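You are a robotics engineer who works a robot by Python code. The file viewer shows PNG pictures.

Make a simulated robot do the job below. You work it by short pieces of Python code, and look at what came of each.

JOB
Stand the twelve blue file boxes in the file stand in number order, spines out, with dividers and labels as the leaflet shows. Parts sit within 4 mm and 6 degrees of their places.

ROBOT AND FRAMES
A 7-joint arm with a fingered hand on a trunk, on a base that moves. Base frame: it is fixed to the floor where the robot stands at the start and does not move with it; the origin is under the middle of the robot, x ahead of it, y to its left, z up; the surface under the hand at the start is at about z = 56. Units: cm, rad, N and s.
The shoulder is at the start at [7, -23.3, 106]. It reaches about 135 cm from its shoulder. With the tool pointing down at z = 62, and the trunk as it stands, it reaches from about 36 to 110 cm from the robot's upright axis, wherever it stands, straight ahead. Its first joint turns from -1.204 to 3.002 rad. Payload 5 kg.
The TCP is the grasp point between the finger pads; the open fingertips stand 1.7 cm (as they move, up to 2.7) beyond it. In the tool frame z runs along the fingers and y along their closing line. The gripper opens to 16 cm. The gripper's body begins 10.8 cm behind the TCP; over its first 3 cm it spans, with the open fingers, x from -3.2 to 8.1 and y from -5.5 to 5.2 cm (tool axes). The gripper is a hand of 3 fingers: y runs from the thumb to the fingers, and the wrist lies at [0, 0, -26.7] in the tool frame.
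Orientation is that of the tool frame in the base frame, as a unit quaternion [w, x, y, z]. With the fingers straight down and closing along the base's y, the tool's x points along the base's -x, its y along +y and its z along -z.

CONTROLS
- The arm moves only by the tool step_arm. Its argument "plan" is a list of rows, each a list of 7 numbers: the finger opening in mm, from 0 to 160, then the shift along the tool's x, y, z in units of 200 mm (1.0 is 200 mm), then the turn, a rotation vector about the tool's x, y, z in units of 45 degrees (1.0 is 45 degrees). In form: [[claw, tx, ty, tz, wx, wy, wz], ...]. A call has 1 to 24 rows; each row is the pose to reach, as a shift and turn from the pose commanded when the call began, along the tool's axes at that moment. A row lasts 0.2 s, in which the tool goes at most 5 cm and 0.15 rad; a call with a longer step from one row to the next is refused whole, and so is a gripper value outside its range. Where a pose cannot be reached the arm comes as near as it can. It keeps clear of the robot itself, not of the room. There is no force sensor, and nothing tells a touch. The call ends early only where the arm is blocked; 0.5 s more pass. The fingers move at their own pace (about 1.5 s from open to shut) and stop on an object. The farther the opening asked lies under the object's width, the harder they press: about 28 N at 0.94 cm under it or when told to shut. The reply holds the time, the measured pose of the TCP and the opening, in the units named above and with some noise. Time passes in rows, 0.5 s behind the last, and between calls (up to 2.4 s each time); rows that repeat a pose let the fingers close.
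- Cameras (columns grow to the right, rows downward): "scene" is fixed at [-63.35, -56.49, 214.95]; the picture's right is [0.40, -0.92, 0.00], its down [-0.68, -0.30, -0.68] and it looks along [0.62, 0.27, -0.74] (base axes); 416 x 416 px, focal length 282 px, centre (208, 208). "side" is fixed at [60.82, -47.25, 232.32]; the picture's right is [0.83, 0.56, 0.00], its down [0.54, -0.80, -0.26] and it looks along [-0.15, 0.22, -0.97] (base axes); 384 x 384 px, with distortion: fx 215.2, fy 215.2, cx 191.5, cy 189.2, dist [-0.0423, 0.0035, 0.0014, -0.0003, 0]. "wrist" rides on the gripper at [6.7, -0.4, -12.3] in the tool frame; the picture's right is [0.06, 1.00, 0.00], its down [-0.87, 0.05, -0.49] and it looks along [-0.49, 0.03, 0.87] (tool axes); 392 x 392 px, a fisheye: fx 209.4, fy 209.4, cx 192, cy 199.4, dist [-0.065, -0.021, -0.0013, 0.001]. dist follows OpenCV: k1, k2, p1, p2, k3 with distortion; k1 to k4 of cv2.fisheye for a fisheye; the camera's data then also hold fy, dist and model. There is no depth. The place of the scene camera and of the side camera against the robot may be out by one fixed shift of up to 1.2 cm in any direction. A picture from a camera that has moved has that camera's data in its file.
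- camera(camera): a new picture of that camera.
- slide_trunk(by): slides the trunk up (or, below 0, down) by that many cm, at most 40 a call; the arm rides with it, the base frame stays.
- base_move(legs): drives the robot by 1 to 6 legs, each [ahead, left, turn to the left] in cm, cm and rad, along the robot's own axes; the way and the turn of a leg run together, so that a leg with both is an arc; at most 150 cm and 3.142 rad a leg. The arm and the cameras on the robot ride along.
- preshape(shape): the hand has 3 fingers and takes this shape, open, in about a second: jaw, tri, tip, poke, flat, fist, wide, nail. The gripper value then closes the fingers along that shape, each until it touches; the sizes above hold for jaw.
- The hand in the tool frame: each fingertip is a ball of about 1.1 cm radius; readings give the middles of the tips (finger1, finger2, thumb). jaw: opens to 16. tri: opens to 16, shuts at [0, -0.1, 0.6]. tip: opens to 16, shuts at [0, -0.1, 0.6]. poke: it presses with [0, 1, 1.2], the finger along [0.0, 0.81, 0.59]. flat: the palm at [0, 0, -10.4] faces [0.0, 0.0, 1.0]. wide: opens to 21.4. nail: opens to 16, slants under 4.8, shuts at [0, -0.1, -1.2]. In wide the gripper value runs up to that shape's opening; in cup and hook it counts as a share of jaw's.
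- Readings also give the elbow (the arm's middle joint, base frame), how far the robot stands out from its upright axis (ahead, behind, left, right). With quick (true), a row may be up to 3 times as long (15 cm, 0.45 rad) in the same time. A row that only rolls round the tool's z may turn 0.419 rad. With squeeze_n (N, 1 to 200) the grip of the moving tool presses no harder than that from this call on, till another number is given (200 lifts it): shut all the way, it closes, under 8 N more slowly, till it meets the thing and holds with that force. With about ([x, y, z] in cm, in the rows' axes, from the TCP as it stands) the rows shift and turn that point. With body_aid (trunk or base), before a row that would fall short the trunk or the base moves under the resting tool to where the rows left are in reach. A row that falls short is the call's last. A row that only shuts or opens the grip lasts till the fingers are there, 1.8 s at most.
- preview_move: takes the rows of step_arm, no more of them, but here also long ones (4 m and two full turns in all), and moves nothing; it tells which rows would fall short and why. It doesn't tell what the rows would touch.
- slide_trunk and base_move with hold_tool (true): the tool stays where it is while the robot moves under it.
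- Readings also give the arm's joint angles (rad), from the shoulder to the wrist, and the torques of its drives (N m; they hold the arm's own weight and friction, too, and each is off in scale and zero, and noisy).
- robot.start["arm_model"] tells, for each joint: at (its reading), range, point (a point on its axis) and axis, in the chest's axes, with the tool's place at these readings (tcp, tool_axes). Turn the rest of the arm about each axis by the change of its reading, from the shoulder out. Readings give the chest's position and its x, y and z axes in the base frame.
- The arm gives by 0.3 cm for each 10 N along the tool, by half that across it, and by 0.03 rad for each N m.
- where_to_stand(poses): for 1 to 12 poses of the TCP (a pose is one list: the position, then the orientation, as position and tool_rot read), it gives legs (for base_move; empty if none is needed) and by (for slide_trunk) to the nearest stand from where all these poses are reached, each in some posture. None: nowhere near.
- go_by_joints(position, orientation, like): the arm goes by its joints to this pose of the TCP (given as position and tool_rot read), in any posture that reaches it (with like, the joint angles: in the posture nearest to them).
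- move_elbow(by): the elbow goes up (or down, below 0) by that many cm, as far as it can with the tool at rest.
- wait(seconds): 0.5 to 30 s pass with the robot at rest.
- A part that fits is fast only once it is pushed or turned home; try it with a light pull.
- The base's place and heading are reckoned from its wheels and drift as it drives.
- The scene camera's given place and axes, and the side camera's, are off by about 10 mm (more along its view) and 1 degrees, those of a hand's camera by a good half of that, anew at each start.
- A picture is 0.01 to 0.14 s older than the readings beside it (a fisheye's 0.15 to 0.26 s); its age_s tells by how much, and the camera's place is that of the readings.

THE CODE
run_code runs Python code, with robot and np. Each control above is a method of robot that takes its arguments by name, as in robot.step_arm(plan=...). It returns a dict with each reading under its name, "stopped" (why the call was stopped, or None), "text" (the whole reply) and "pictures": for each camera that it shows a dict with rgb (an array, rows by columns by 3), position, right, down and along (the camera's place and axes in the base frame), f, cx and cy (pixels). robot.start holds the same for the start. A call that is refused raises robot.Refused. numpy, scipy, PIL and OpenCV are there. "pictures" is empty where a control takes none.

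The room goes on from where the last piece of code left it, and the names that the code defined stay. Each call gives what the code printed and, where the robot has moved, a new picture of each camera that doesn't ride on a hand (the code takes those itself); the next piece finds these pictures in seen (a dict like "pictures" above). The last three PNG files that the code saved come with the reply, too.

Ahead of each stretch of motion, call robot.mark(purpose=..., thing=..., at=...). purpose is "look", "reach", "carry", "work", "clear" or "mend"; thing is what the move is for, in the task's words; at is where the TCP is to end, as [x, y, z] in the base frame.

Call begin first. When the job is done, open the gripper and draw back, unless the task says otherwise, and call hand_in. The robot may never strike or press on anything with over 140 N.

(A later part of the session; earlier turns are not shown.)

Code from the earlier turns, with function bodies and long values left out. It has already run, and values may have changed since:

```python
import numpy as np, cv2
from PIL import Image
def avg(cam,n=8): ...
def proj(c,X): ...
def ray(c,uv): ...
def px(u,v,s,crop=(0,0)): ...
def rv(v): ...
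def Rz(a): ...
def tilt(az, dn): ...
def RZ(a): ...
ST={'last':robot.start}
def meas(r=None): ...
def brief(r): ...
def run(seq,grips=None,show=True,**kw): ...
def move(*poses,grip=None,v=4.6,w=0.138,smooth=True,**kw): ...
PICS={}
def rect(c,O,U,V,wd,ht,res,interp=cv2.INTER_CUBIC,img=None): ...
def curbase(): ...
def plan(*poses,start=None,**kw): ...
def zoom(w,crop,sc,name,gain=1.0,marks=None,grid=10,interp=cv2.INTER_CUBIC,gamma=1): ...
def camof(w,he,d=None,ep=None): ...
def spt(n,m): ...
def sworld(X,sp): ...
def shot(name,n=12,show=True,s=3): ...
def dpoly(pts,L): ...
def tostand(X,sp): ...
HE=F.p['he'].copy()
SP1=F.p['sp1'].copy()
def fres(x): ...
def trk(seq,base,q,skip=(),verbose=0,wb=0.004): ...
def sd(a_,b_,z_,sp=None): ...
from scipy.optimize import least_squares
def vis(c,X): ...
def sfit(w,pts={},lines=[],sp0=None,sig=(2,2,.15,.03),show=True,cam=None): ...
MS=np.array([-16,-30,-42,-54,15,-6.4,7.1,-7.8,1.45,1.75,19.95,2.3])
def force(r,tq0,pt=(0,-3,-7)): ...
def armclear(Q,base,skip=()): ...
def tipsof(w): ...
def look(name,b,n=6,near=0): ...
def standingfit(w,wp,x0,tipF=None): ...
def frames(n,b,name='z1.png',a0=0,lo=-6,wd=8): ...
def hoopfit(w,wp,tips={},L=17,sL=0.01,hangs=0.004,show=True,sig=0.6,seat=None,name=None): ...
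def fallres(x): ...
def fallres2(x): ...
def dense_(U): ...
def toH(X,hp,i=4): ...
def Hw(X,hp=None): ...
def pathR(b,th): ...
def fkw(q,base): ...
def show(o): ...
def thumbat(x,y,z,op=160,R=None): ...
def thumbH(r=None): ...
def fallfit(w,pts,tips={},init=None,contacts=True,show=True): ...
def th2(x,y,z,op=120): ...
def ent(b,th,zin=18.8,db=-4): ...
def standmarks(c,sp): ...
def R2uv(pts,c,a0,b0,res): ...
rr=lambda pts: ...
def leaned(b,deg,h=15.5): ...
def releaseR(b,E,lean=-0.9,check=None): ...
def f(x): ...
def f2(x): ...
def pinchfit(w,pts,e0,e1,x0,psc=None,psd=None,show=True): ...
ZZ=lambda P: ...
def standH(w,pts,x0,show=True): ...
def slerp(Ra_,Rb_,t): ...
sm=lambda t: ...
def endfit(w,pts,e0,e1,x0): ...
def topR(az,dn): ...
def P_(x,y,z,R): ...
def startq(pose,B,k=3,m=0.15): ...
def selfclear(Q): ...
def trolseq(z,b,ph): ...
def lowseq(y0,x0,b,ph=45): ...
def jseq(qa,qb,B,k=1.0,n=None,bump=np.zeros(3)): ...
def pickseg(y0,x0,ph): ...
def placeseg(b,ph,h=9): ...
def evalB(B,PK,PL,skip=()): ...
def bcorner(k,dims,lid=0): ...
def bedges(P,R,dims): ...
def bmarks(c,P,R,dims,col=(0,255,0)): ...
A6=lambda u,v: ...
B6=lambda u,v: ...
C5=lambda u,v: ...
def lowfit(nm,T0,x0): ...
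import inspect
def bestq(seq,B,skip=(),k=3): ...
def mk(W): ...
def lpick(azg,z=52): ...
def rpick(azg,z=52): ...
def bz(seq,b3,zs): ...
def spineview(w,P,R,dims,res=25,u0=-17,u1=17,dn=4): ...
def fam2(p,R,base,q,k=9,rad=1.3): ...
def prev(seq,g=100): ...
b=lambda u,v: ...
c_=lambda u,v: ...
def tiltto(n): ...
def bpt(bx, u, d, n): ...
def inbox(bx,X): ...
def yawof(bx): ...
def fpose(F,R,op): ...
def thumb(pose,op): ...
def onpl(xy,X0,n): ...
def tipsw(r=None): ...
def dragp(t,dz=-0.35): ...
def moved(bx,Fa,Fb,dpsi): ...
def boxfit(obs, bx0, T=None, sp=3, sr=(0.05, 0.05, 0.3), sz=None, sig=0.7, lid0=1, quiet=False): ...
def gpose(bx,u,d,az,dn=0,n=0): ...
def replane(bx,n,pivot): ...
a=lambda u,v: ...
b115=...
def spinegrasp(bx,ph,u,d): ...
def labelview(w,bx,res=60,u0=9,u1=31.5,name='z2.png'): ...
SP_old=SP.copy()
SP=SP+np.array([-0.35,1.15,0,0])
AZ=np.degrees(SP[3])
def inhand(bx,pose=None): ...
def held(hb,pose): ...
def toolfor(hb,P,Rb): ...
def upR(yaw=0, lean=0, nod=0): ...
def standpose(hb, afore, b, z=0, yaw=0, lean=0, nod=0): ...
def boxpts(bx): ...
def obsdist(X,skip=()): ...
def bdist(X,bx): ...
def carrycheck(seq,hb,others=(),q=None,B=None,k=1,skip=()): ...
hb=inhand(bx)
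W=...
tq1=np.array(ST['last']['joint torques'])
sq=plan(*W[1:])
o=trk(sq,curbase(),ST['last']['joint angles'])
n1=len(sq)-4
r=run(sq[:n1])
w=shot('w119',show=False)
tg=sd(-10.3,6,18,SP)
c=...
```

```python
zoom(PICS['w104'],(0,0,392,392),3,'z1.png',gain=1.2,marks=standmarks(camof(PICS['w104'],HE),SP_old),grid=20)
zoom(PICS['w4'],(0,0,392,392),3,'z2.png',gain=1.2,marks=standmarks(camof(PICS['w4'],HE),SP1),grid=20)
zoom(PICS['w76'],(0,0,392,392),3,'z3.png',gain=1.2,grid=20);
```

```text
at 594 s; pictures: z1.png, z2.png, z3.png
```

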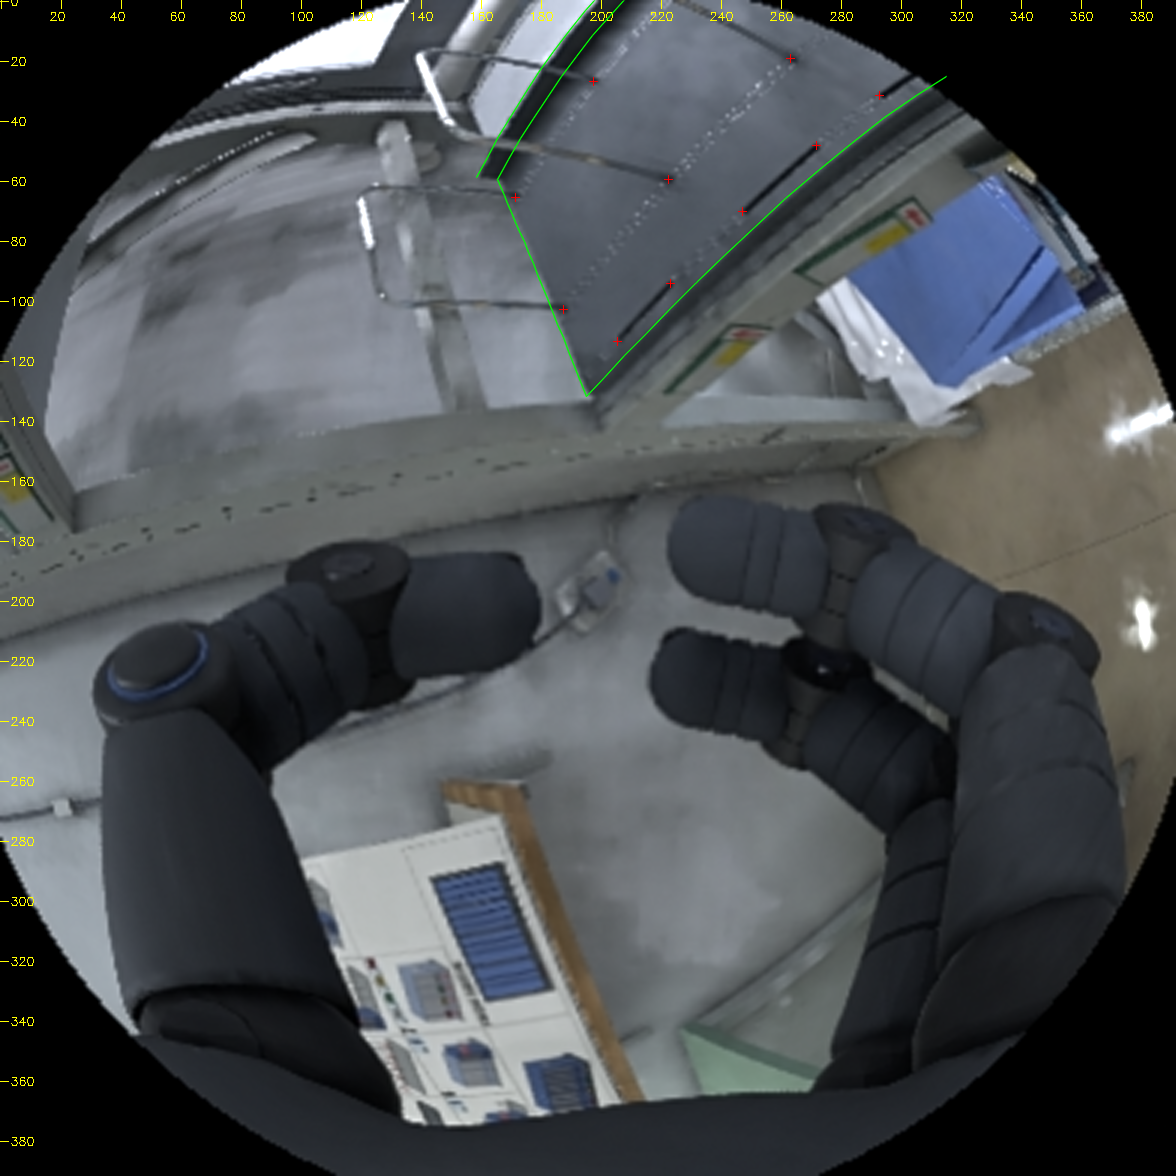

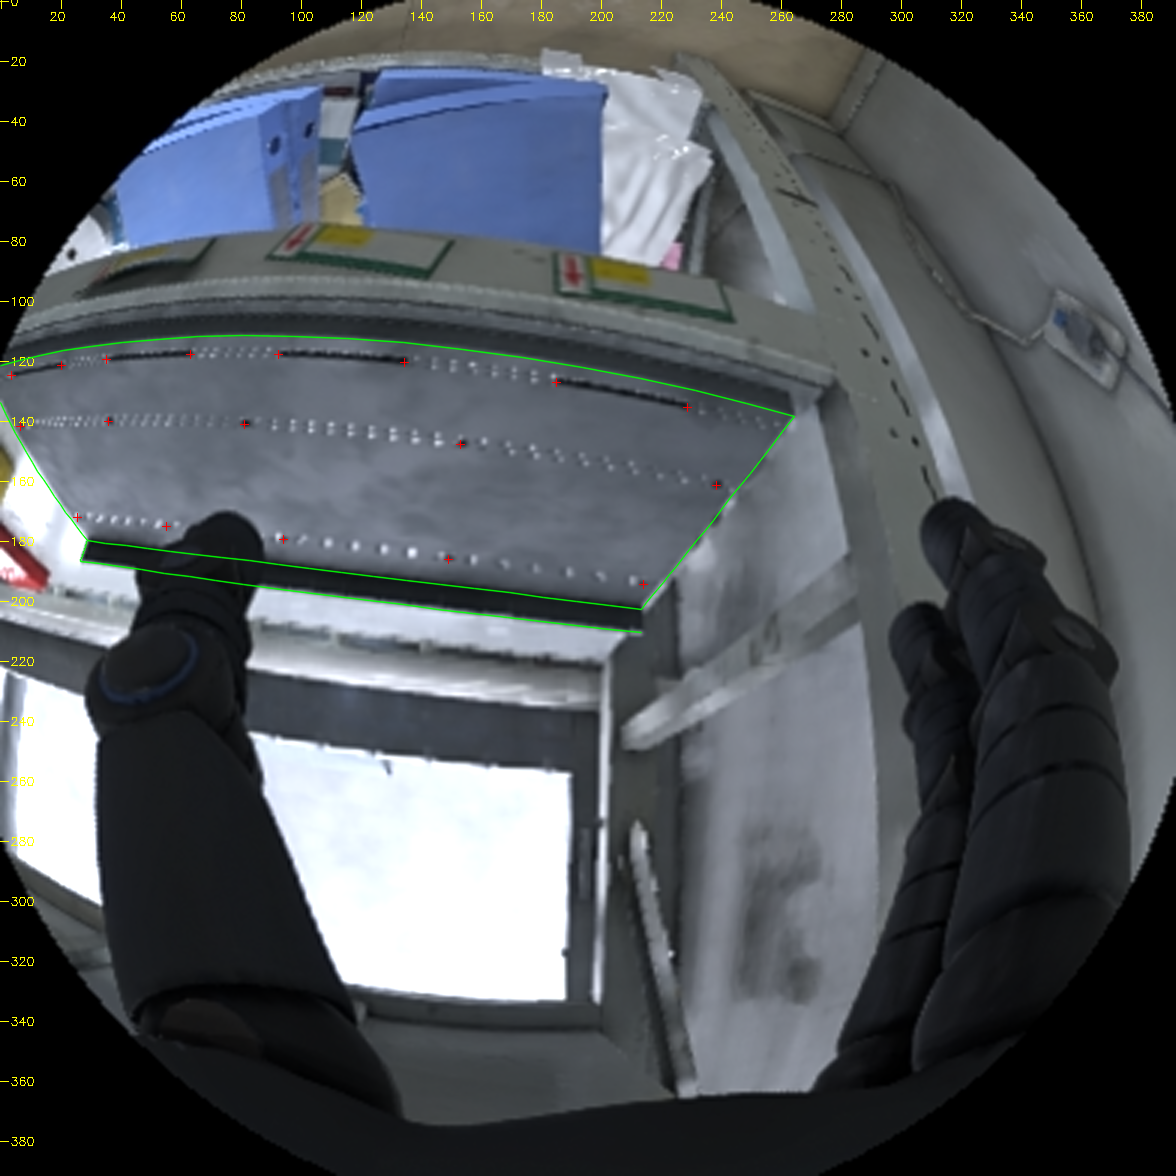

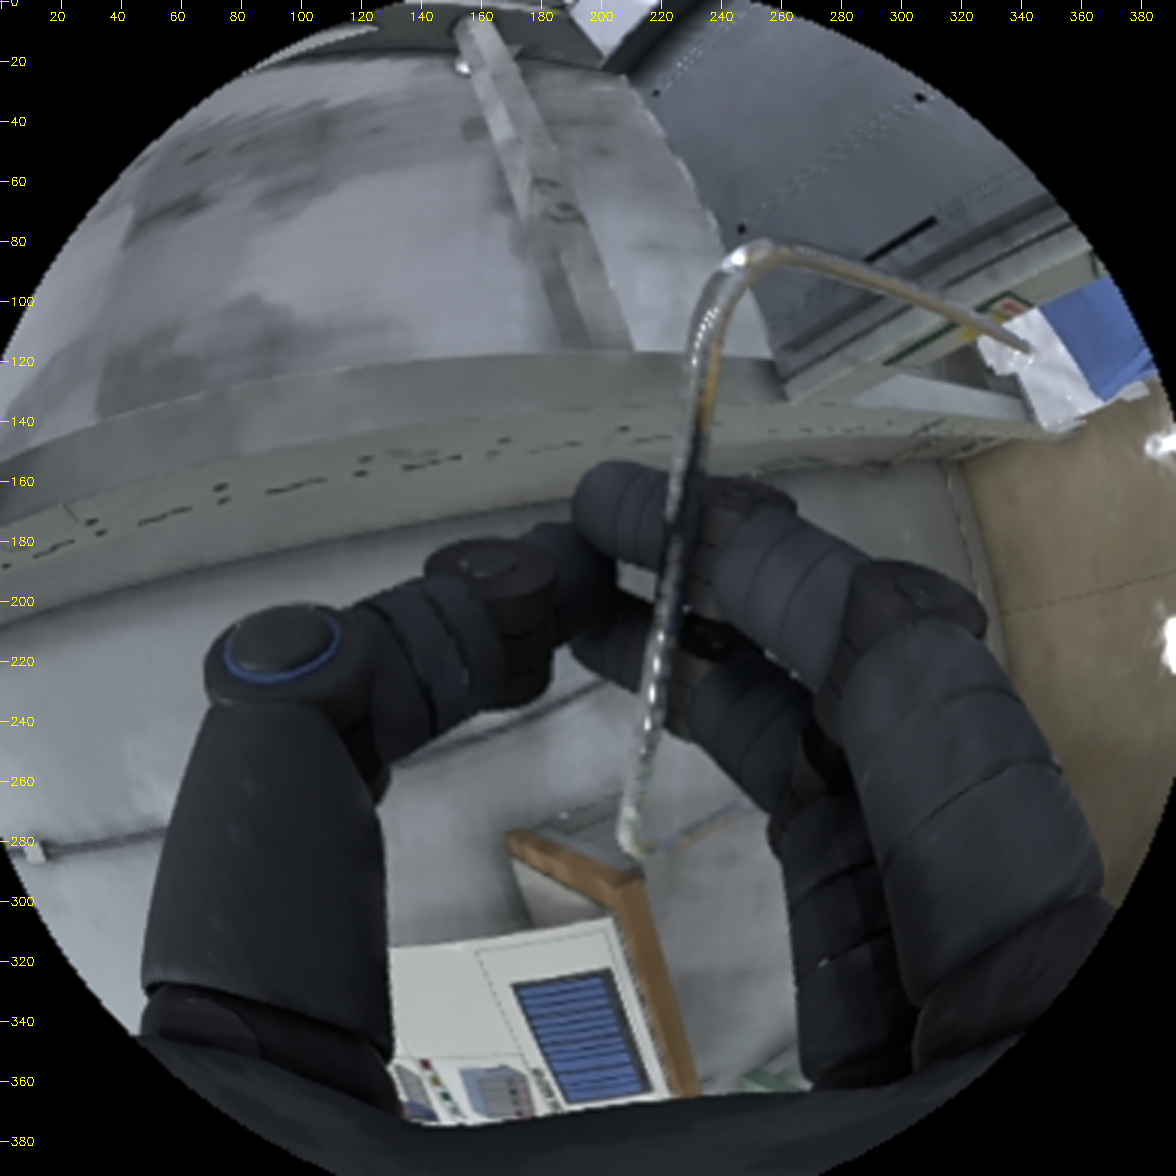

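```python
def frontview(w,sp,a0=-10.5,b0=12,b1=-8,z0=-12,z1=46,res=16,gain=None):
    c=camof(w,HE); A=RZ(sp[3]); im=rect(dict(c,rgb=w['rgb']),sd(a0,b0,z1,sp),-A[:,1],[0,0,-1],b0-b1,z1-z0,res)
    m=im.mean(2)>10; lo,hi=np.percentile(im[m],[1,93]); im=np.ascontiguousarray(np.clip((im-lo)/(hi-lo)*255,0,255).astype(np.uint8))
    for b_ in range(int(np.ceil(b1/2))*2,int(b0)+1,2):
        X=int((b0-b_)*res); cv2.line(im,(X,0),(X,10),(255,255,0),1); cv2.putText(im,str(b_),(X-6,22),0,0.4,(255,255,0),1)
    for z_ in range(int(np.ceil(z0/5))*5,int(z1),5):
        Y=int((z1-z_)*res); cv2.line(im,(0,Y),(10,Y),(255,255,0),1); cv2.putText(im,str(z_),(12,Y+4),0,0.4,(255,255,0),1)
    return im
Image.fromarray(np.hstack([frontview(PICS[k],sp_,res=22) for k,sp_ in (('w104',SP_old),('w4',SP1),('w119',SP))])).save('z1.png')
```

```text
at 594 s; pictures: z1.png
```

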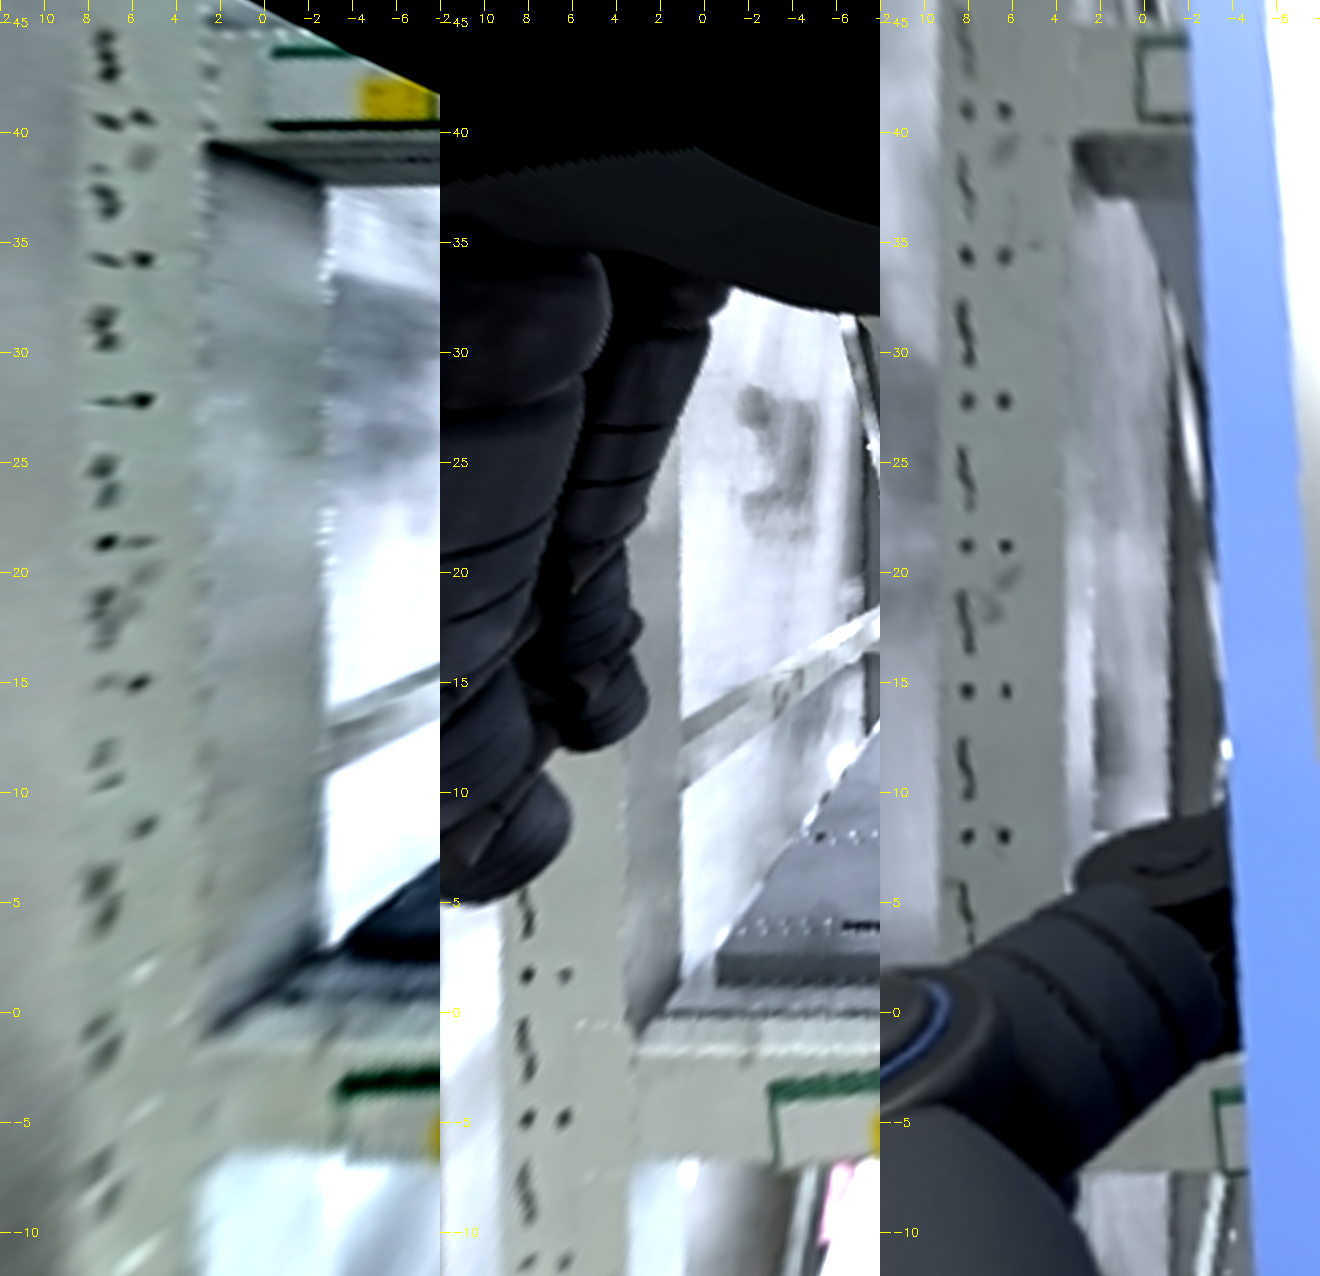

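```python
SP=np.r_[sd(-0.2,-0.3,0.2,SP),SP[3]]; print(SP)
from scipy.ndimage import map_coordinates, gaussian_filter
def chroma(w):
    im=np.asarray(w['rgb'],np.float32); return gaussian_filter((im[...,2]-im[...,0])/(im[...,2]+im[...,0]+20),0.6)
FEAT={5.5:dict(u0=9.9,u1=30.4,hw=2.05,uh=6.26,ro=1.5,ri=1.27),3.5:dict(u0=9.9,u1=30.4,hw=1.25,uh=6.26,ro=1.2,ri=1.0)}
def sp3(u,n): u,n=np.broadcast_arrays(np.asarray(u,float),np.asarray(n,float)); return np.stack([u-16,0*u+12,n],-1)
def featpts(T,F=None):
    # returns list of (name, points, direction on the spine pointing from blue to grey)
    F=F or FEAT[T]; us=np.arange(F['u0']+.6,F['u1']-.5,1.0); ns=np.linspace(-F['hw']+.3,F['hw']-.3,8); th=np.linspace(0,2*np.pi,24,endpoint=False); ue=np.arange(1,31.5,1.5)
    e=lambda du,dn,k: np.tile([du,0,dn],(k,1)).astype(float); rad=np.stack([np.cos(th),0*th,np.sin(th)],1)
    return [('lL',sp3(us,-F['hw']),e(0,1,len(us))),('lR',sp3(us,F['hw']),e(0,-1,len(us))),('lB',sp3(F['u0'],ns),e(1,0,8)),('lT',sp3(F['u1'],ns),e(-1,0,8)),
            ('ro',sp3(F['uh']+F['ro']*np.cos(th),F['ro']*np.sin(th)),-rad),('eL',sp3(ue,-T/2),e(0,-1,len(ue))),('eR',sp3(ue,T/2),e(0,1,len(ue)))]
def findedges(c,S,bx,rng,F=None,names=None,thr=0.025):
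    out={}
    for nm,X,Dv in featpts(bx[2][2],F):
        if names and nm not in names: continue
        U=proj(c,X@bx[1].T+bx[0]); tn=np.cross(Dv,[0,1,0]); T_=proj(c,(X+.05*tn)@bx[1].T+bx[0])-U; Dd=proj(c,(X+.05*Dv)@bx[1].T+bx[0])-U
        N=np.stack([-T_[:,1],T_[:,0]],1); N/=np.linalg.norm(N,axis=1,keepdims=True); N*=np.sign((N*Dd).sum(1))[:,None]
        ts=np.arange(-rng,rng+.01,.25); P=U[:,None]+N[:,None]*ts[None,:,None]; pr=map_coordinates(S,[P[...,1],P[...,0]],order=1,mode='nearest'); g=-(pr[:,4:]-pr[:,:-4]); tm=ts[2:-2]
        j=g.argmax(1); gm=g.max(1); ok=(gm>thr)&(j>0)&(j<len(tm)-1)&(np.hypot(U[:,0]-192,U[:,1]-199)<205)&(U[:,1]>3)&(U[:,1]<358)
        wt=np.clip(g-0.6*gm[:,None],0,None)*(np.abs(tm[None]-tm[j][:,None])<1.6); t=(wt*tm).sum(1)/(wt.sum(1)+1e-9)
        out[nm]=(ok,U+N*t[:,None],N)
    return out
def edgefit(w,bx0,rngs=(8,4,2.5),pts={},lines=[],names=('lL','lR','lB','lT','ro'),sr=(.1,.1,.1),quiet=False,F=None):
    c=camof(w,HE); S=chroma(w); bx=bx0; piv=np.array([-6,12,0.]); x=np.zeros(6)
    def mkb(x): R=bx0[1]@rv(x[3:]); return (bx0[0]+bx0[1]@(piv+x[:3])-R@piv,R,bx0[2])
    for rng in rngs:
        E=findedges(c,S,mkb(x),rng,F,names); fp={nm:X for nm,X,_ in featpts(bx0[2][2],F)}
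        def f(x):
            b_=mkb(x); out=[x[:3]/2,x[3:]/np.array(sr)]
            for nm,(ok,U,N) in E.items(): out.append((((proj(c,fp[nm]@b_[1].T+b_[0])-U)*N).sum(1))[ok]/.5)
            for k,uv in pts.items(): out.append((proj(c,b_[0]+b_[1]@(np.array(k) if isinstance(k,tuple) else bcorner(k,b_[2])))[0]-uv)/.3)
            for (A,B_),uv in lines: out.append(dpoly(np.array(uv,float),proj(c,np.linspace(A,B_,40)@b_[1].T+b_[0]))/.3)
            return np.concatenate(out)
        o=least_squares(f,x,loss='soft_l1'); x=o.x
    bx=mkb(x)
    if not quiet:
        sdv_=np.sqrt(np.diag(np.linalg.inv(o.jac.T@o.jac)))
        print('d(u,v,n)',x[:3].round(2),'rot(u,v,n)',np.degrees(x[3:]).round(2),'sd deg',np.degrees(sdv_[3:]).round(2),{nm:(int(ok.sum()),round(float(np.median((((proj(c,fp[nm]@bx[1].T+bx[0])-U)*N).sum(1))[ok])),1) if ok.any() else None) for nm,(ok,U,N) in E.items()})
    return bx
def fmarks(c,bx): return [(proj(c,X@bx[1].T+bx[0]),(255,0,0)) for nm,X,_ in featpts(bx[2][2])]
# calibrate the features on w116, where the whole spine is seen
w=PICS['w116']; a=lambda u,v:px(u,v,4,(40,0))
b116=edgefit(w,b115,names=('eL','eR'),pts={'TS-':a(568,24),'TS+':a(752,38)},sr=(.01,.01,.01)); c=camof(w,HE)
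E=findedges(c,chroma(w),b116,3.5)
def onspine(c,bx,uv):
    o_=(np.array(c['position'])-bx[0])@bx[1]; d=ray(c,uv)@bx[1]; X=o_+d*((12-o_[1])/d[:,1])[:,None]; return np.stack([X[:,0]+16,X[:,2]],1)
for nm,(ok,U,N) in E.items():
    X=onspine(c,b116,U[ok]); print(nm,ok.sum(),np.median(X,0).round(3),X.std(0).round(2))
X=onspine(c,b116,E['ro'][1][E['ro'][0]]); o_=least_squares(lambda x:np.hypot(X[:,0]-x[0],X[:,1]-x[1])-x[2],[6.2,0,1.5],loss='soft_l1',f_scale=.03); print(o_.x)
zoom(w,(120,0,280,330),4,'z1.png',marks=[(E[k][1][E[k][0]],(255,0,0)) for k in E],gain=1.3);
```

```text
[85.46 63.27 92.3   0.06]
d(u,v,n) [0.04 0.13 0.02] rot(u,v,n) [ 0.13  0.17 -0.29] sd deg [0.5  0.06 0.24] {'eL': (12, -0.0), 'eR': (21, 0.1)}
lL 20 [19.99 -2.02] [5.76 0.02]
lR 20 [19.98  2.  ] [5.74 0.04]
lB 8 [9.95 0.  ] [0.01 1.15]
lT 8 [30.08 -0.01] [0.05 1.13]
ro 23 [ 6.26 -0.  ] [1.05 1.09]
eL 14 [21.26 -2.78] [8.78 0.09]
eR 21 [15.99  2.74] [9.08 0.04]
[6.4  0.02 1.51]
at 594 s; pictures: z1.png
```

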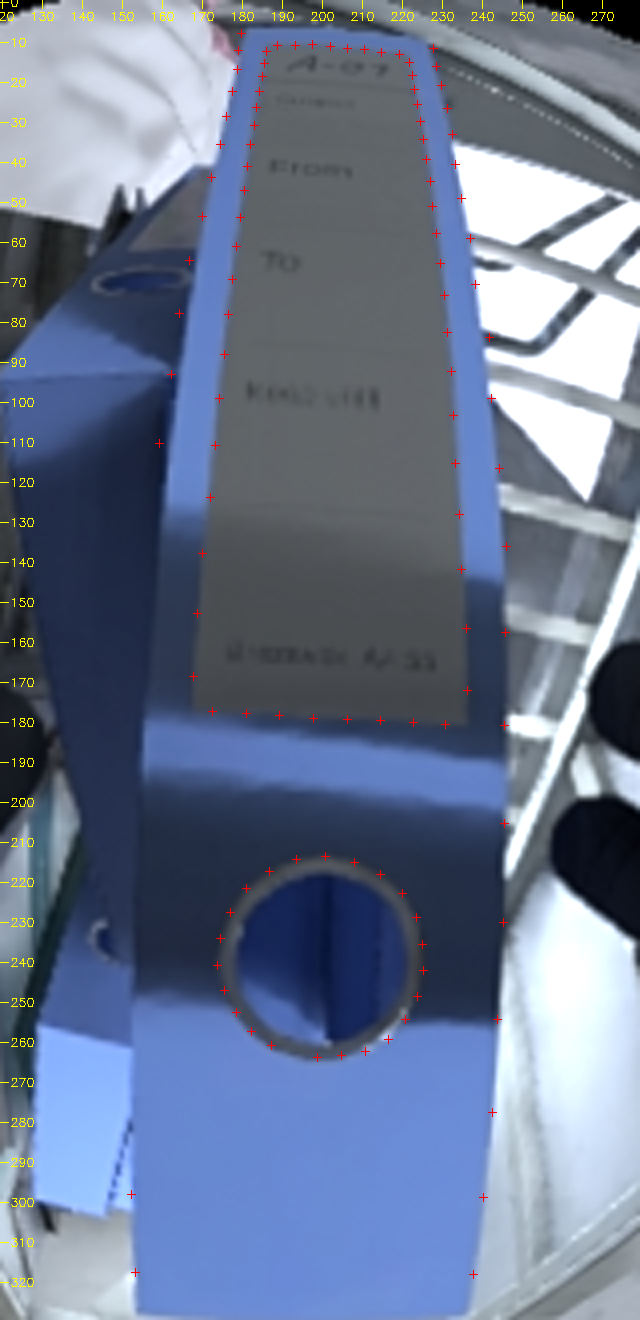

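```python
FEAT[5.5]=dict(u0=9.97,u1=30.03,hw=2.01,uh=6.4,ro=1.51,ri=1.28); FEAT[3.5].update(u0=9.97,u1=30.03,uh=6.4)
HB={}
for k in ('w117','w118','w119'):
    w=PICS[k]; b_=edgefit(w,held(hb,w['tp']),rngs=(12,6,3,2.5),names=('lL','lR','lB','ro','eL','eR')); HB[k]=inhand(b_,w['tp'])
w=PICS['w119']; c=camof(w,HE); b_=held(HB['w119'],w['tp'])
zoom(w,(160,225,270,330),9,'z1.png',marks=bmarks(c,*b_)+fmarks(c,b_),gain=2.2)
w=PICS['w117']; c=camof(w,HE); b_=held(HB['w117'],w['tp'])
zoom(w,(160,225,270,330),9,'z2.png',marks=bmarks(c,*b_)+fmarks(c,b_),gain=2.2);
```

```text
d(u,v,n) [-0.11  0.09 -0.05] rot(u,v,n) [2.   0.05 0.35] sd deg [0.57 0.05 0.12] {'lL': (12, -0.1), 'lR': (14, 0.1), 'lB': (8, -0.2), 'ro': (24, -0.2), 'eL': (12, -0.2), 'eR': (14, 0.3)}
d(u,v,n) [-0.09  0.06 -0.01] rot(u,v,n) [1.92 0.45 0.13] sd deg [0.63 0.05 0.12] {'lL': (13, 0.0), 'lR': (14, 0.2), 'lB': (8, -0.2), 'ro': (24, -0.1), 'eL': (8, 0.8), 'eR': (13, 0.6)}
d(u,v,n) [ 0.22  0.04 -0.02] rot(u,v,n) [ 0.82  0.75 -1.83] sd deg [0.69 0.06 0.14] {'lL': (13, 0.3), 'lR': (15, 0.2), 'lB': (8, -0.0), 'ro': (23, -0.8), 'eL': (13, 0.1), 'eR': (14, 0.1)}
at 594 s; pictures: z1.png, z2.png
```

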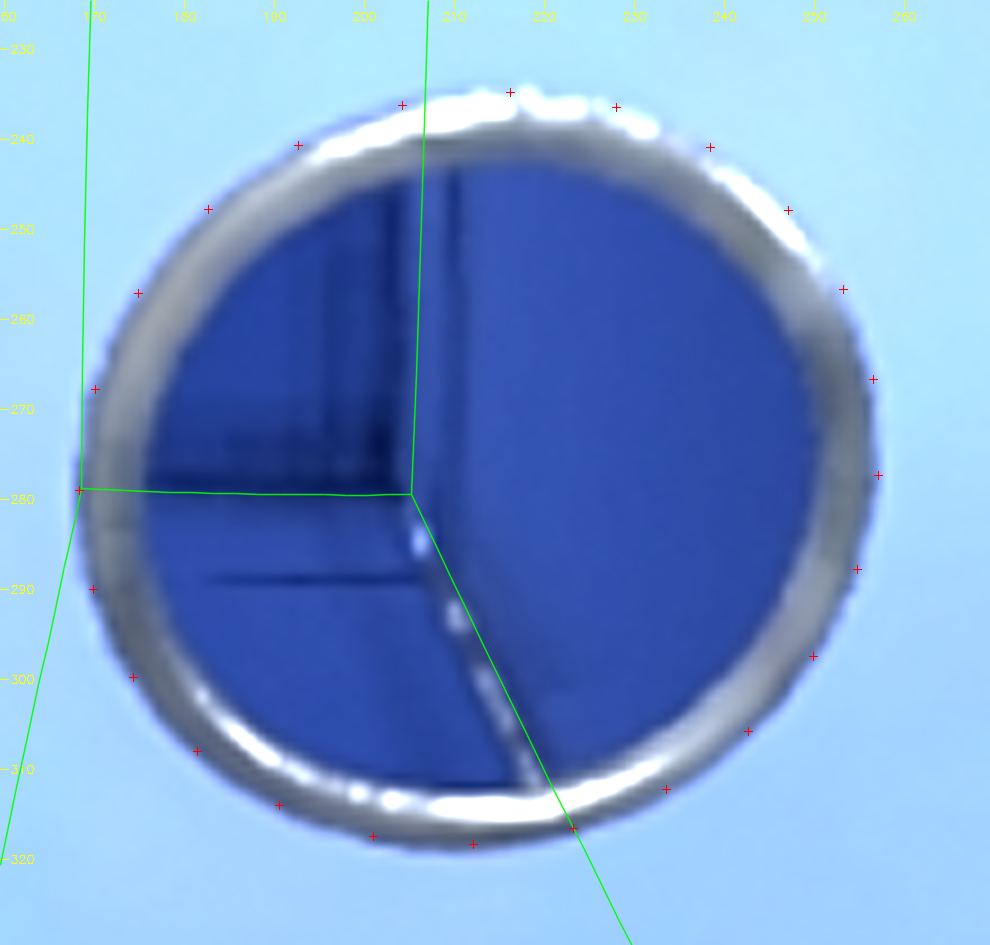

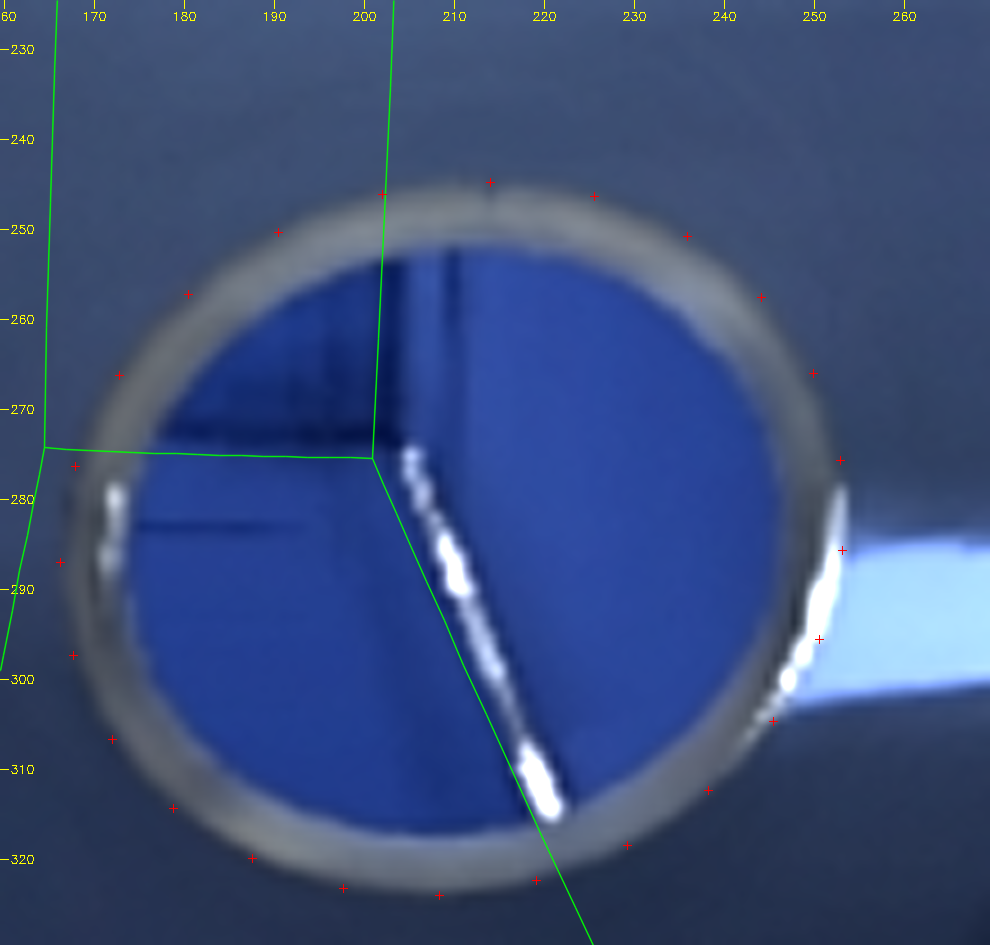

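```python
def inner(T): return (-15.85,-11.85,T/2-0.2)
w=PICS['w119']; b_=edgefit(w,held(HB['w119'],w['tp']),rngs=(3,2.5),names=('lL','lR','lB','ro','eL','eR'),pts={inner(5.5):(204.3,278.3)}); hb=inhand(b_,w['tp'])
def boxstate(bx):
    R=Rz(-SP[3])@bx[1]; c=tostand(bx[0],SP)[0]; f=tostand(bx[0]+bx[1]@[-16,-12,0],SP)[0]; s_=tostand(bx[0]+bx[1]@[-16,12,0],SP)[0]
    print('centre',c.round(2),'fore-bottom',f.round(2),'spine-bottom',s_.round(2),'yaw %.1f lean %.1f nod %.1f'%(np.degrees(np.arctan2(-R[1,1],-R[0,1])),np.degrees(-R[1,0]),np.degrees(R[0,0])))
boxstate(b_)
W=[standpose(hb,-13,-7.5,1.6),standpose(hb,1.5,-5.6,0.9),standpose(hb,6.2,-3.5,0.55,yaw=-.3)]
sq=plan(*W,v=3.5); o=carrycheck(sq,hb,k=1)
```

```text
d(u,v,n) [ 0.   -0.01  0.  ] rot(u,v,n) [-0.06  0.06  0.13] sd deg [0.11 0.06 0.09] {'lL': (13, 0.2), 'lR': (15, 0.2), 'lB': (8, -0.1), 'ro': (23, -0.6), 'eL': (11, -0.1), 'eR': (14, 0.2)}
centre [-30.83 -13.96  10.03] fore-bottom [-19.71 -15.33  -6.53] spine-bottom [-43.67 -15.04  -5.26] yaw -0.7 lean -4.4 nod 3.1
{'ok': True, 'q': array([0.92, 0.04, 0.18, 1.1 , 0.52, 0.35, 1.18]), 'm': 0.31, 'cl': (4.8, 'green', 1)}
0 [50. 48. 98.] (8.5, 'sh1') [] [ 0.47 -0.09  0.05  1.86  0.6   0.07  0.91]
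1 [ 51.  50. 101.] (7.2, 'sh1') [] [ 0.53 -0.09  0.05  1.8   0.6   0.1   0.93]
2 [ 53.  52. 103.] (5.4, 'sh1') [] [ 0.59 -0.09  0.05  1.73  0.6   0.12  0.95]
3 [ 55.  54. 104.] (3.3, 'sh1') [] [ 0.65 -0.08  0.06  1.65  0.6   0.15  0.98]
4 [ 58.  55. 104.] (1.7, 'sh1') [] [ 0.69 -0.06  0.08  1.58  0.58  0.17  1.02]
5 [ 62.  55. 104.] (1.5, 'sh1') [] [ 0.73 -0.04  0.11  1.5   0.57  0.19  1.05]
6 [ 65.  56. 104.] (1.3, 'sh1') [] [ 0.77 -0.01  0.13  1.42  0.55  0.21  1.09]
7 [ 68.  56. 103.] (1.1, 'sh1') [] [0.81 0.01 0.15 1.33 0.54 0.24 1.12]
8 [ 71.  57. 103.] (0.9, 'sh1') [] [0.86 0.02 0.17 1.23 0.52 0.29 1.15]
9 [ 73.  59. 103.] (0.8, 'sh1') [] [0.9  0.03 0.18 1.14 0.52 0.33 1.17]
10 [ 74.  59. 103.] (0.7, 'sh1') [] [0.92 0.04 0.18 1.1  0.52 0.35 1.18]
at 594 s; pictures: none, as the robot has not moved
```

```python
r=run(sq); print(armclear(np.array(r['joint angles']),curbase()))
def divmarks(c,leans=(0,0,0,0,0)):
    out=[]
    for b_,l in zip((0,-16,-30,-42,-54),leans):
        t=-15.5*np.tan(np.radians(l)); L=np.vstack([np.linspace(A,B_,12) for A,B_ in (([0,b_,0],[0,b_+t,15.5]),([0,b_+t,15.5],[15,b_+t,15.5]),([15,b_+t,15.5],[15,b_,0]))]); v=vis(c,sworld(L,SP))
        if len(v)>1: out.append((v,(255,0,255),1))
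    return out
w=shot('w120',show=False); c=camof(w,HE)
b_=edgefit(w,held(hb,w['tp']),rngs=(5,3,2.5),names=('lL','lR','lB','ro','eL','eR'),sr=(.004,.1,.1)); boxstate(b_)
zoom(w,(0,0,392,392),3,'z1.png',marks=bmarks(c,*b_)+standmarks(c,SP)+divmarks(c,(3,3,3,3,-3)),gain=1.3);
```

```text
t 596.9 stop None pos [74.54, 59.16, 102.81] open 5.06 q [0.915, 0.019, 0.202, 1.138, 0.501, 0.347, 1.147] elbow [14.14, 30.22, 68.49] base [-38.25, 2.42, 0.922] chest [-37.48, 2.66, 99.98]
  err [ 0.23 -0.05 -0.23] [ 0.1 -0.1 -0.1]
(array([8.42]), array([1]))
d(u,v,n) [ 0.06  0.02 -0.02] rot(u,v,n) [-0.   -0.2  -0.78] sd deg [0.22 0.06 0.12] {'lL': (14, 0.2), 'lR': (15, 0.1), 'lB': (8, 0.1), 'ro': (24, -0.7), 'eL': (13, -0.1), 'eR': (14, -0.2)}
centre [-5.62 -3.52 16.19] fore-bottom [ 6.19 -3.53  0.04] spine-bottom [-17.81  -3.38   0.33] yaw -0.3 lean 0.2 nod 0.7
at 597 s; pictures: scene, side, z1.png
```

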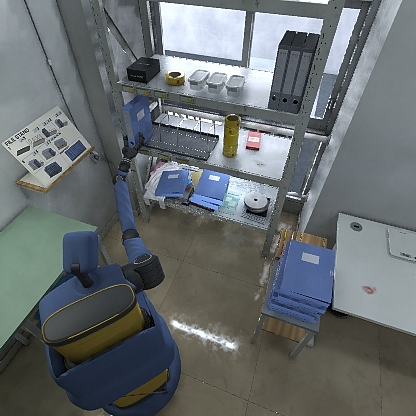

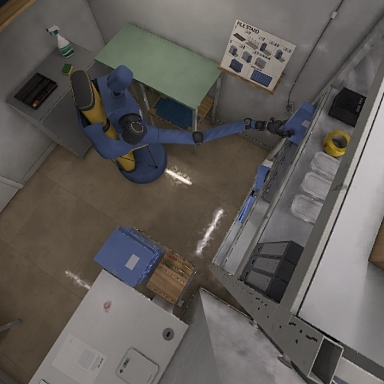

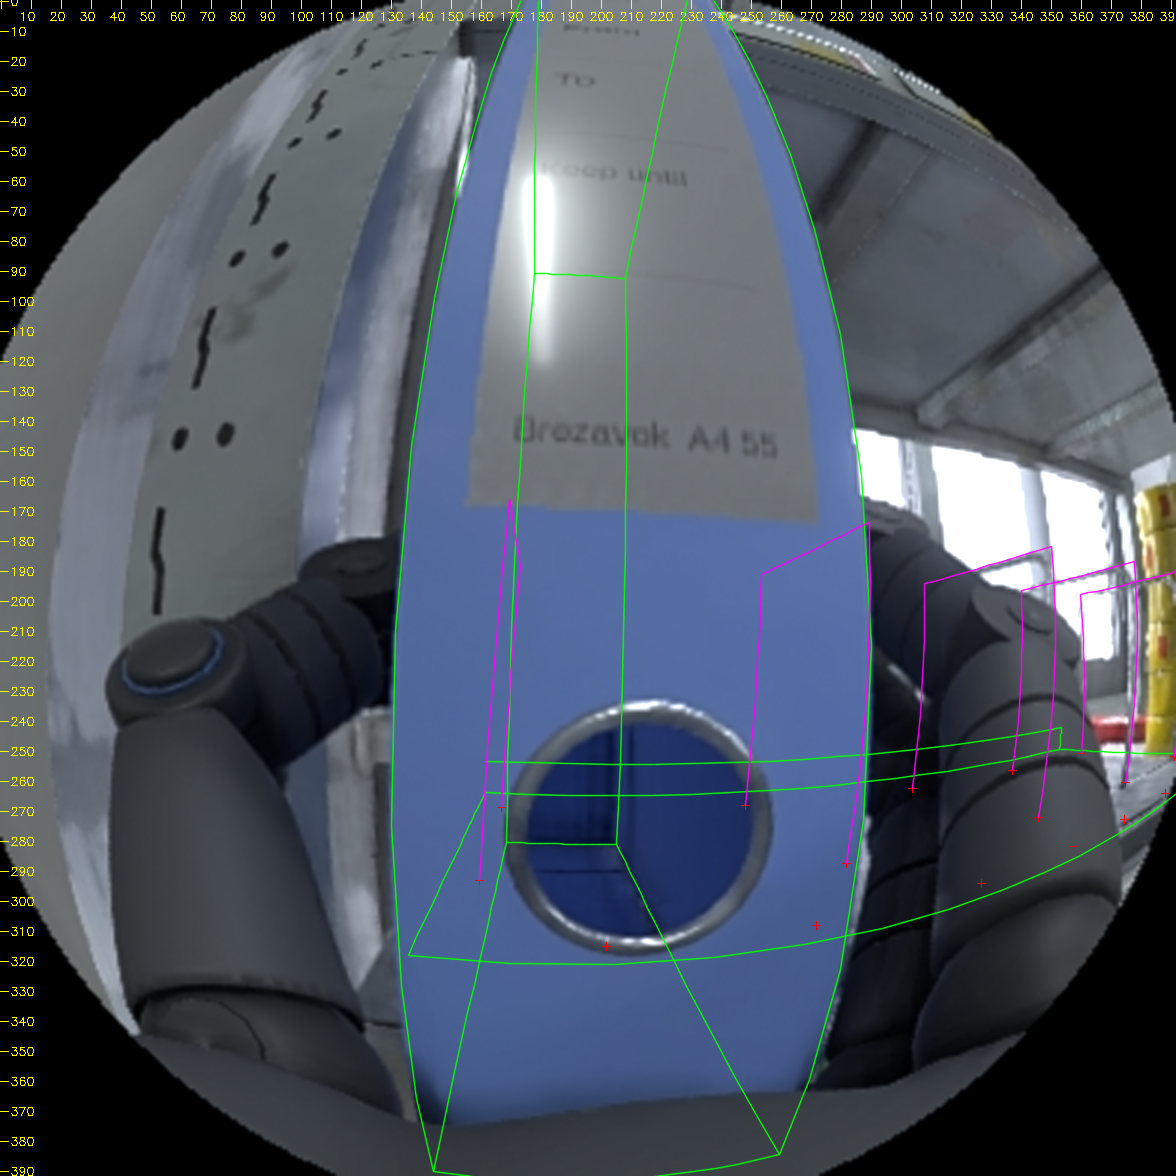

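```python
hb=inhand(b_,w['tp'])
Image.fromarray(np.hstack([frontview(PICS[k],SP,a0=-10.0,res=22,z0=5,z1=42,b1=0) for k in ('w119','w120')]+[frontview(PICS['w104'],SP_old,a0=-10.0,res=22,z0=5,z1=42,b1=0)])).save('z1.png')
zoom(w,(290,160,392,290),8,'z2.png',marks=standmarks(c,SP)+divmarks(c,(3,3,3,3,-3)),gain=1.0);
```

```text
at 597 s; pictures: z1.png, z2.png
```

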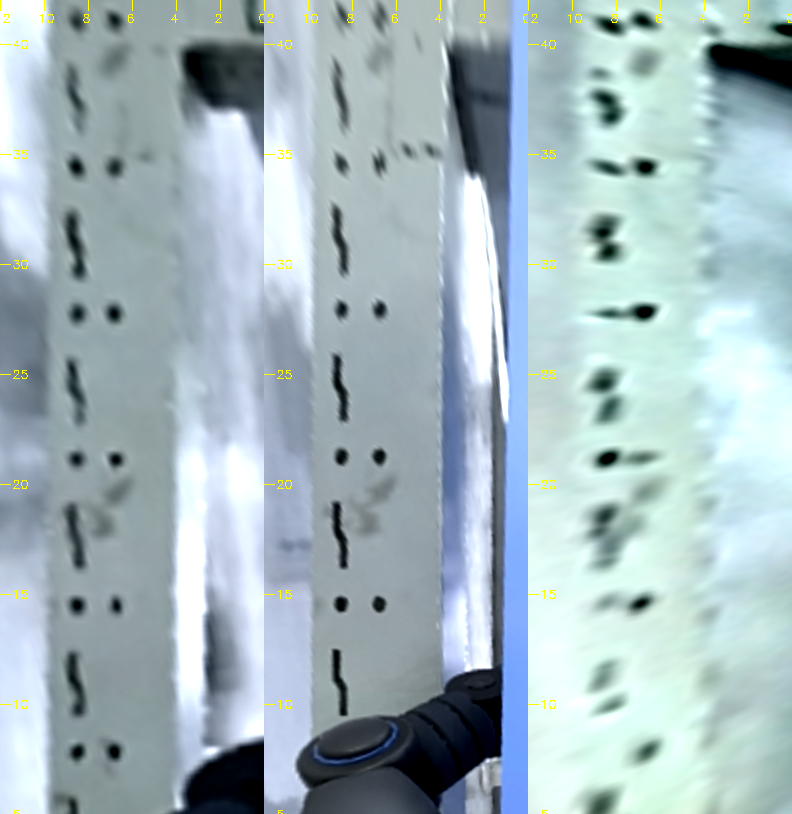

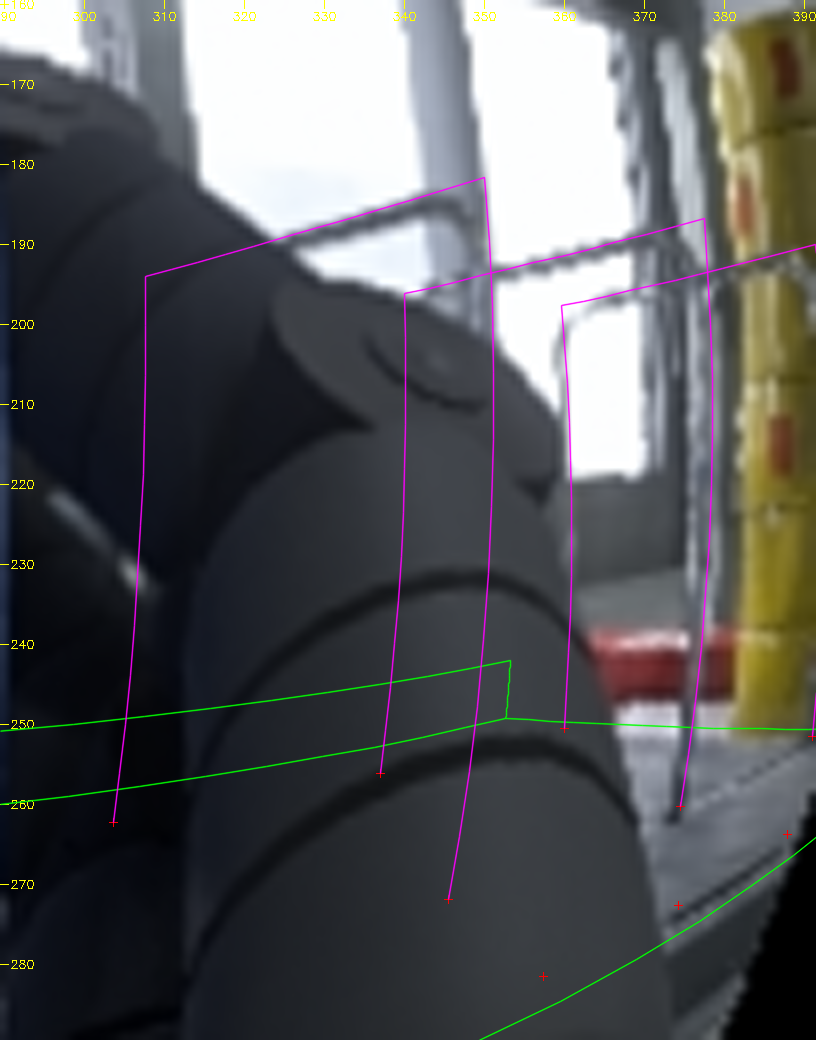

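```python
dn=standpose(hb,7.2,-3.3,0.18,yaw=-.3); dn=(dn[0]-[0.2,0,0],dn[1])
r=run(plan(dn,v=1)+[dn],[35]*len(plan(dn,v=1))+[78],show=False); brief(r)
robot.mark(purpose='work',thing='file box A-01 (push it home)',at=[float(x) for x in sd(-5.8,-3.25,11,SP)])
pp=(sd(-19.6,-3.3,11,SP),tilt(AZ,0))
r=move(pp,v=3.5); print(r['fingertips'])
w=shot('w121',show=False); c=camof(w,HE)
b1=edgefit(w,held(hb,dn),rngs=(12,6,3,2.5),names=('lL','lR','lB','ro','eL','eR'),sr=(.05,.1,.1)); boxstate(b1)
zoom(w,(0,0,392,392),3,'z1.png',marks=bmarks(c,*b1)+standmarks(c,SP)+divmarks(c,(0,3,3,3,-3)),gain=1.3);
```

```text
t 598.3 stop None pos [75.24, 59.41, 102.58] open 7.88 q [0.925, 0.03, 0.206, 1.105, 0.492, 0.37, 1.154] elbow [14.5, 29.99, 69.05] base [-38.26, 2.42, 0.922] chest [-37.5, 2.64, 99.98]
!! time_s: 601.0
position: [67.92, 58.68, 103.19]
tool_rot: [-0.022, 0.657, 0.021, 0.753]
opening: 7.85
shape: jaw
fingertips: [[1.46, 4.98, 0.61], [-1.57, 5.05, 0.58], [0.06, -5.02, 0.42]]
joint angles: [0.935, -0.119, 0.166, 1.442, 0.822, -0.262, 0.853]
joint torques: [61.96, -2.36, -7.57, 13.54, -2.29, 1.16, 0.06]
elbow: [7.82, 35.24, 70.32]
joints allow a turn about the tool's z of: [2.443, -6.283]
trunk travel left (down, up): [-39.2, 54.8]
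robot x, y, heading: [-38.27, 2.43, 0.924]
stands out: [114.5, 28.0, 28.0, 56.4]
chest position: [-37.59, 2.59, 100.13]
chest axes: [[0.5996, 0.8003, -0.0053], [-0.8003, 0.5996, 0.0025], [0.0052, 0.0028, 1.0]]
stopped in row 7: the arm was blocked; the commanded pose is now the measured one
Traceback (most recent call last):
  File "code304", line 5, in <module>
    r=move(pp,v=3.5); print(r['fingertips'])
  File "code8", line 59, in move
    return run(seq,grip,**kw)
  File "code8", line 53, in run
    ST['cmd']=(p,R); print('!!',r['text']); raise RuntimeError('stopped')
                                            ^^^^^^^^^^^^^^^^^^^^^^^^^^^^^
RuntimeError: stopped
at 601 s; pictures: scene, side
```

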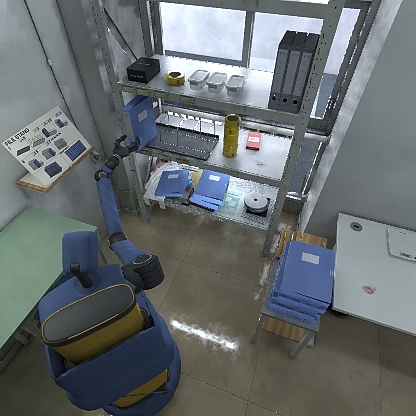

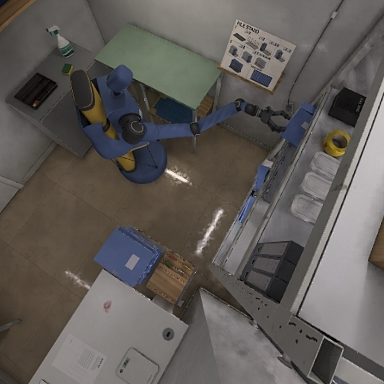

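```python
q=np.array(ST['last']['joint angles']); print(armclear(q,curbase())); fam2(*meas(),curbase(),q,k=9)
w=shot('w121',show=False); c=camof(w,HE)
b1=edgefit(w,held(hb,dn),rngs=(12,6,3,2.5),names=('lL','lR','lB','ro','eL','eR'),sr=(.05,.1,.1)); boxstate(b1)
zoom(w,(0,0,392,392),3,'z1.png',marks=bmarks(c,*b1)+standmarks(c,SP)+divmarks(c,(0,3,3,3,-3)),gain=1.3)
s2=avg('side',8); zoom(s2,(150,80,300,180),7,'z2.png',gain=1.5);
```

```text
(array([1.48]), array([14]))
    [ 1.05 -0.37  0.61  1.45  0.49 -0.08  0.58] m 0.03 E [-1.9 43.3 76.6] self 32 cl -6
    [ 0.98 -0.25  0.39  1.43  0.66 -0.15  0.73] m 0.15 E [ 2.7 39.5 72.7] self 32 cl -4
    [ 0.94 -0.13  0.2   1.42  0.79 -0.24  0.85] m 0.27 E [ 7.3 35.9 70.5] self 32 cl 1
    [ 0.93 -0.01  0.03  1.4   0.91 -0.33  0.97] m 0.39 E [11.9 32.2 69.6] self 33 cl 7
    [ 0.93  0.1  -0.14  1.38  1.01 -0.44  1.08] m 0.46 E [16.4 28.6 69.8] self 35 cl 9
    [ 0.95  0.22 -0.33  1.36  1.11 -0.57  1.19] m 0.35 E [21.3 24.8 71.2] self 38 cl 9
    [ 0.99  0.34 -0.52  1.34  1.2  -0.7   1.3 ] m 0.27 E [25.6 21.3 73.8] self 40 cl 9
    [ 1.08  0.46 -0.77  1.32  1.29 -0.87  1.43] m 0.18 E [30.1 17.9 78.2] self 43 cl 9
    [ 1.21  0.57 -1.09  1.31  1.36 -1.07  1.58] m 0.10 E [34.  14.8 84.6] self 47 cl 9
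d(u,v,n) [-0.63 -0.02 -0.11] rot(u,v,n) [1.3  0.13 0.46] sd deg [0.91 0.04 0.18] {'lL': (16, 0.0), 'lR': (16, 0.2), 'lB': (8, 0.2), 'ro': (24, 0.1), 'eL': (17, -0.1), 'eR': (18, 0.0)}
centre [-5.03 -2.83 15.65] fore-bottom [ 7.09 -2.65 -0.26] spine-bottom [-16.9   -3.07  -0.45] yaw 1.0 lean -0.1 nod -0.5
at 601 s; pictures: z1.png, z2.png
```

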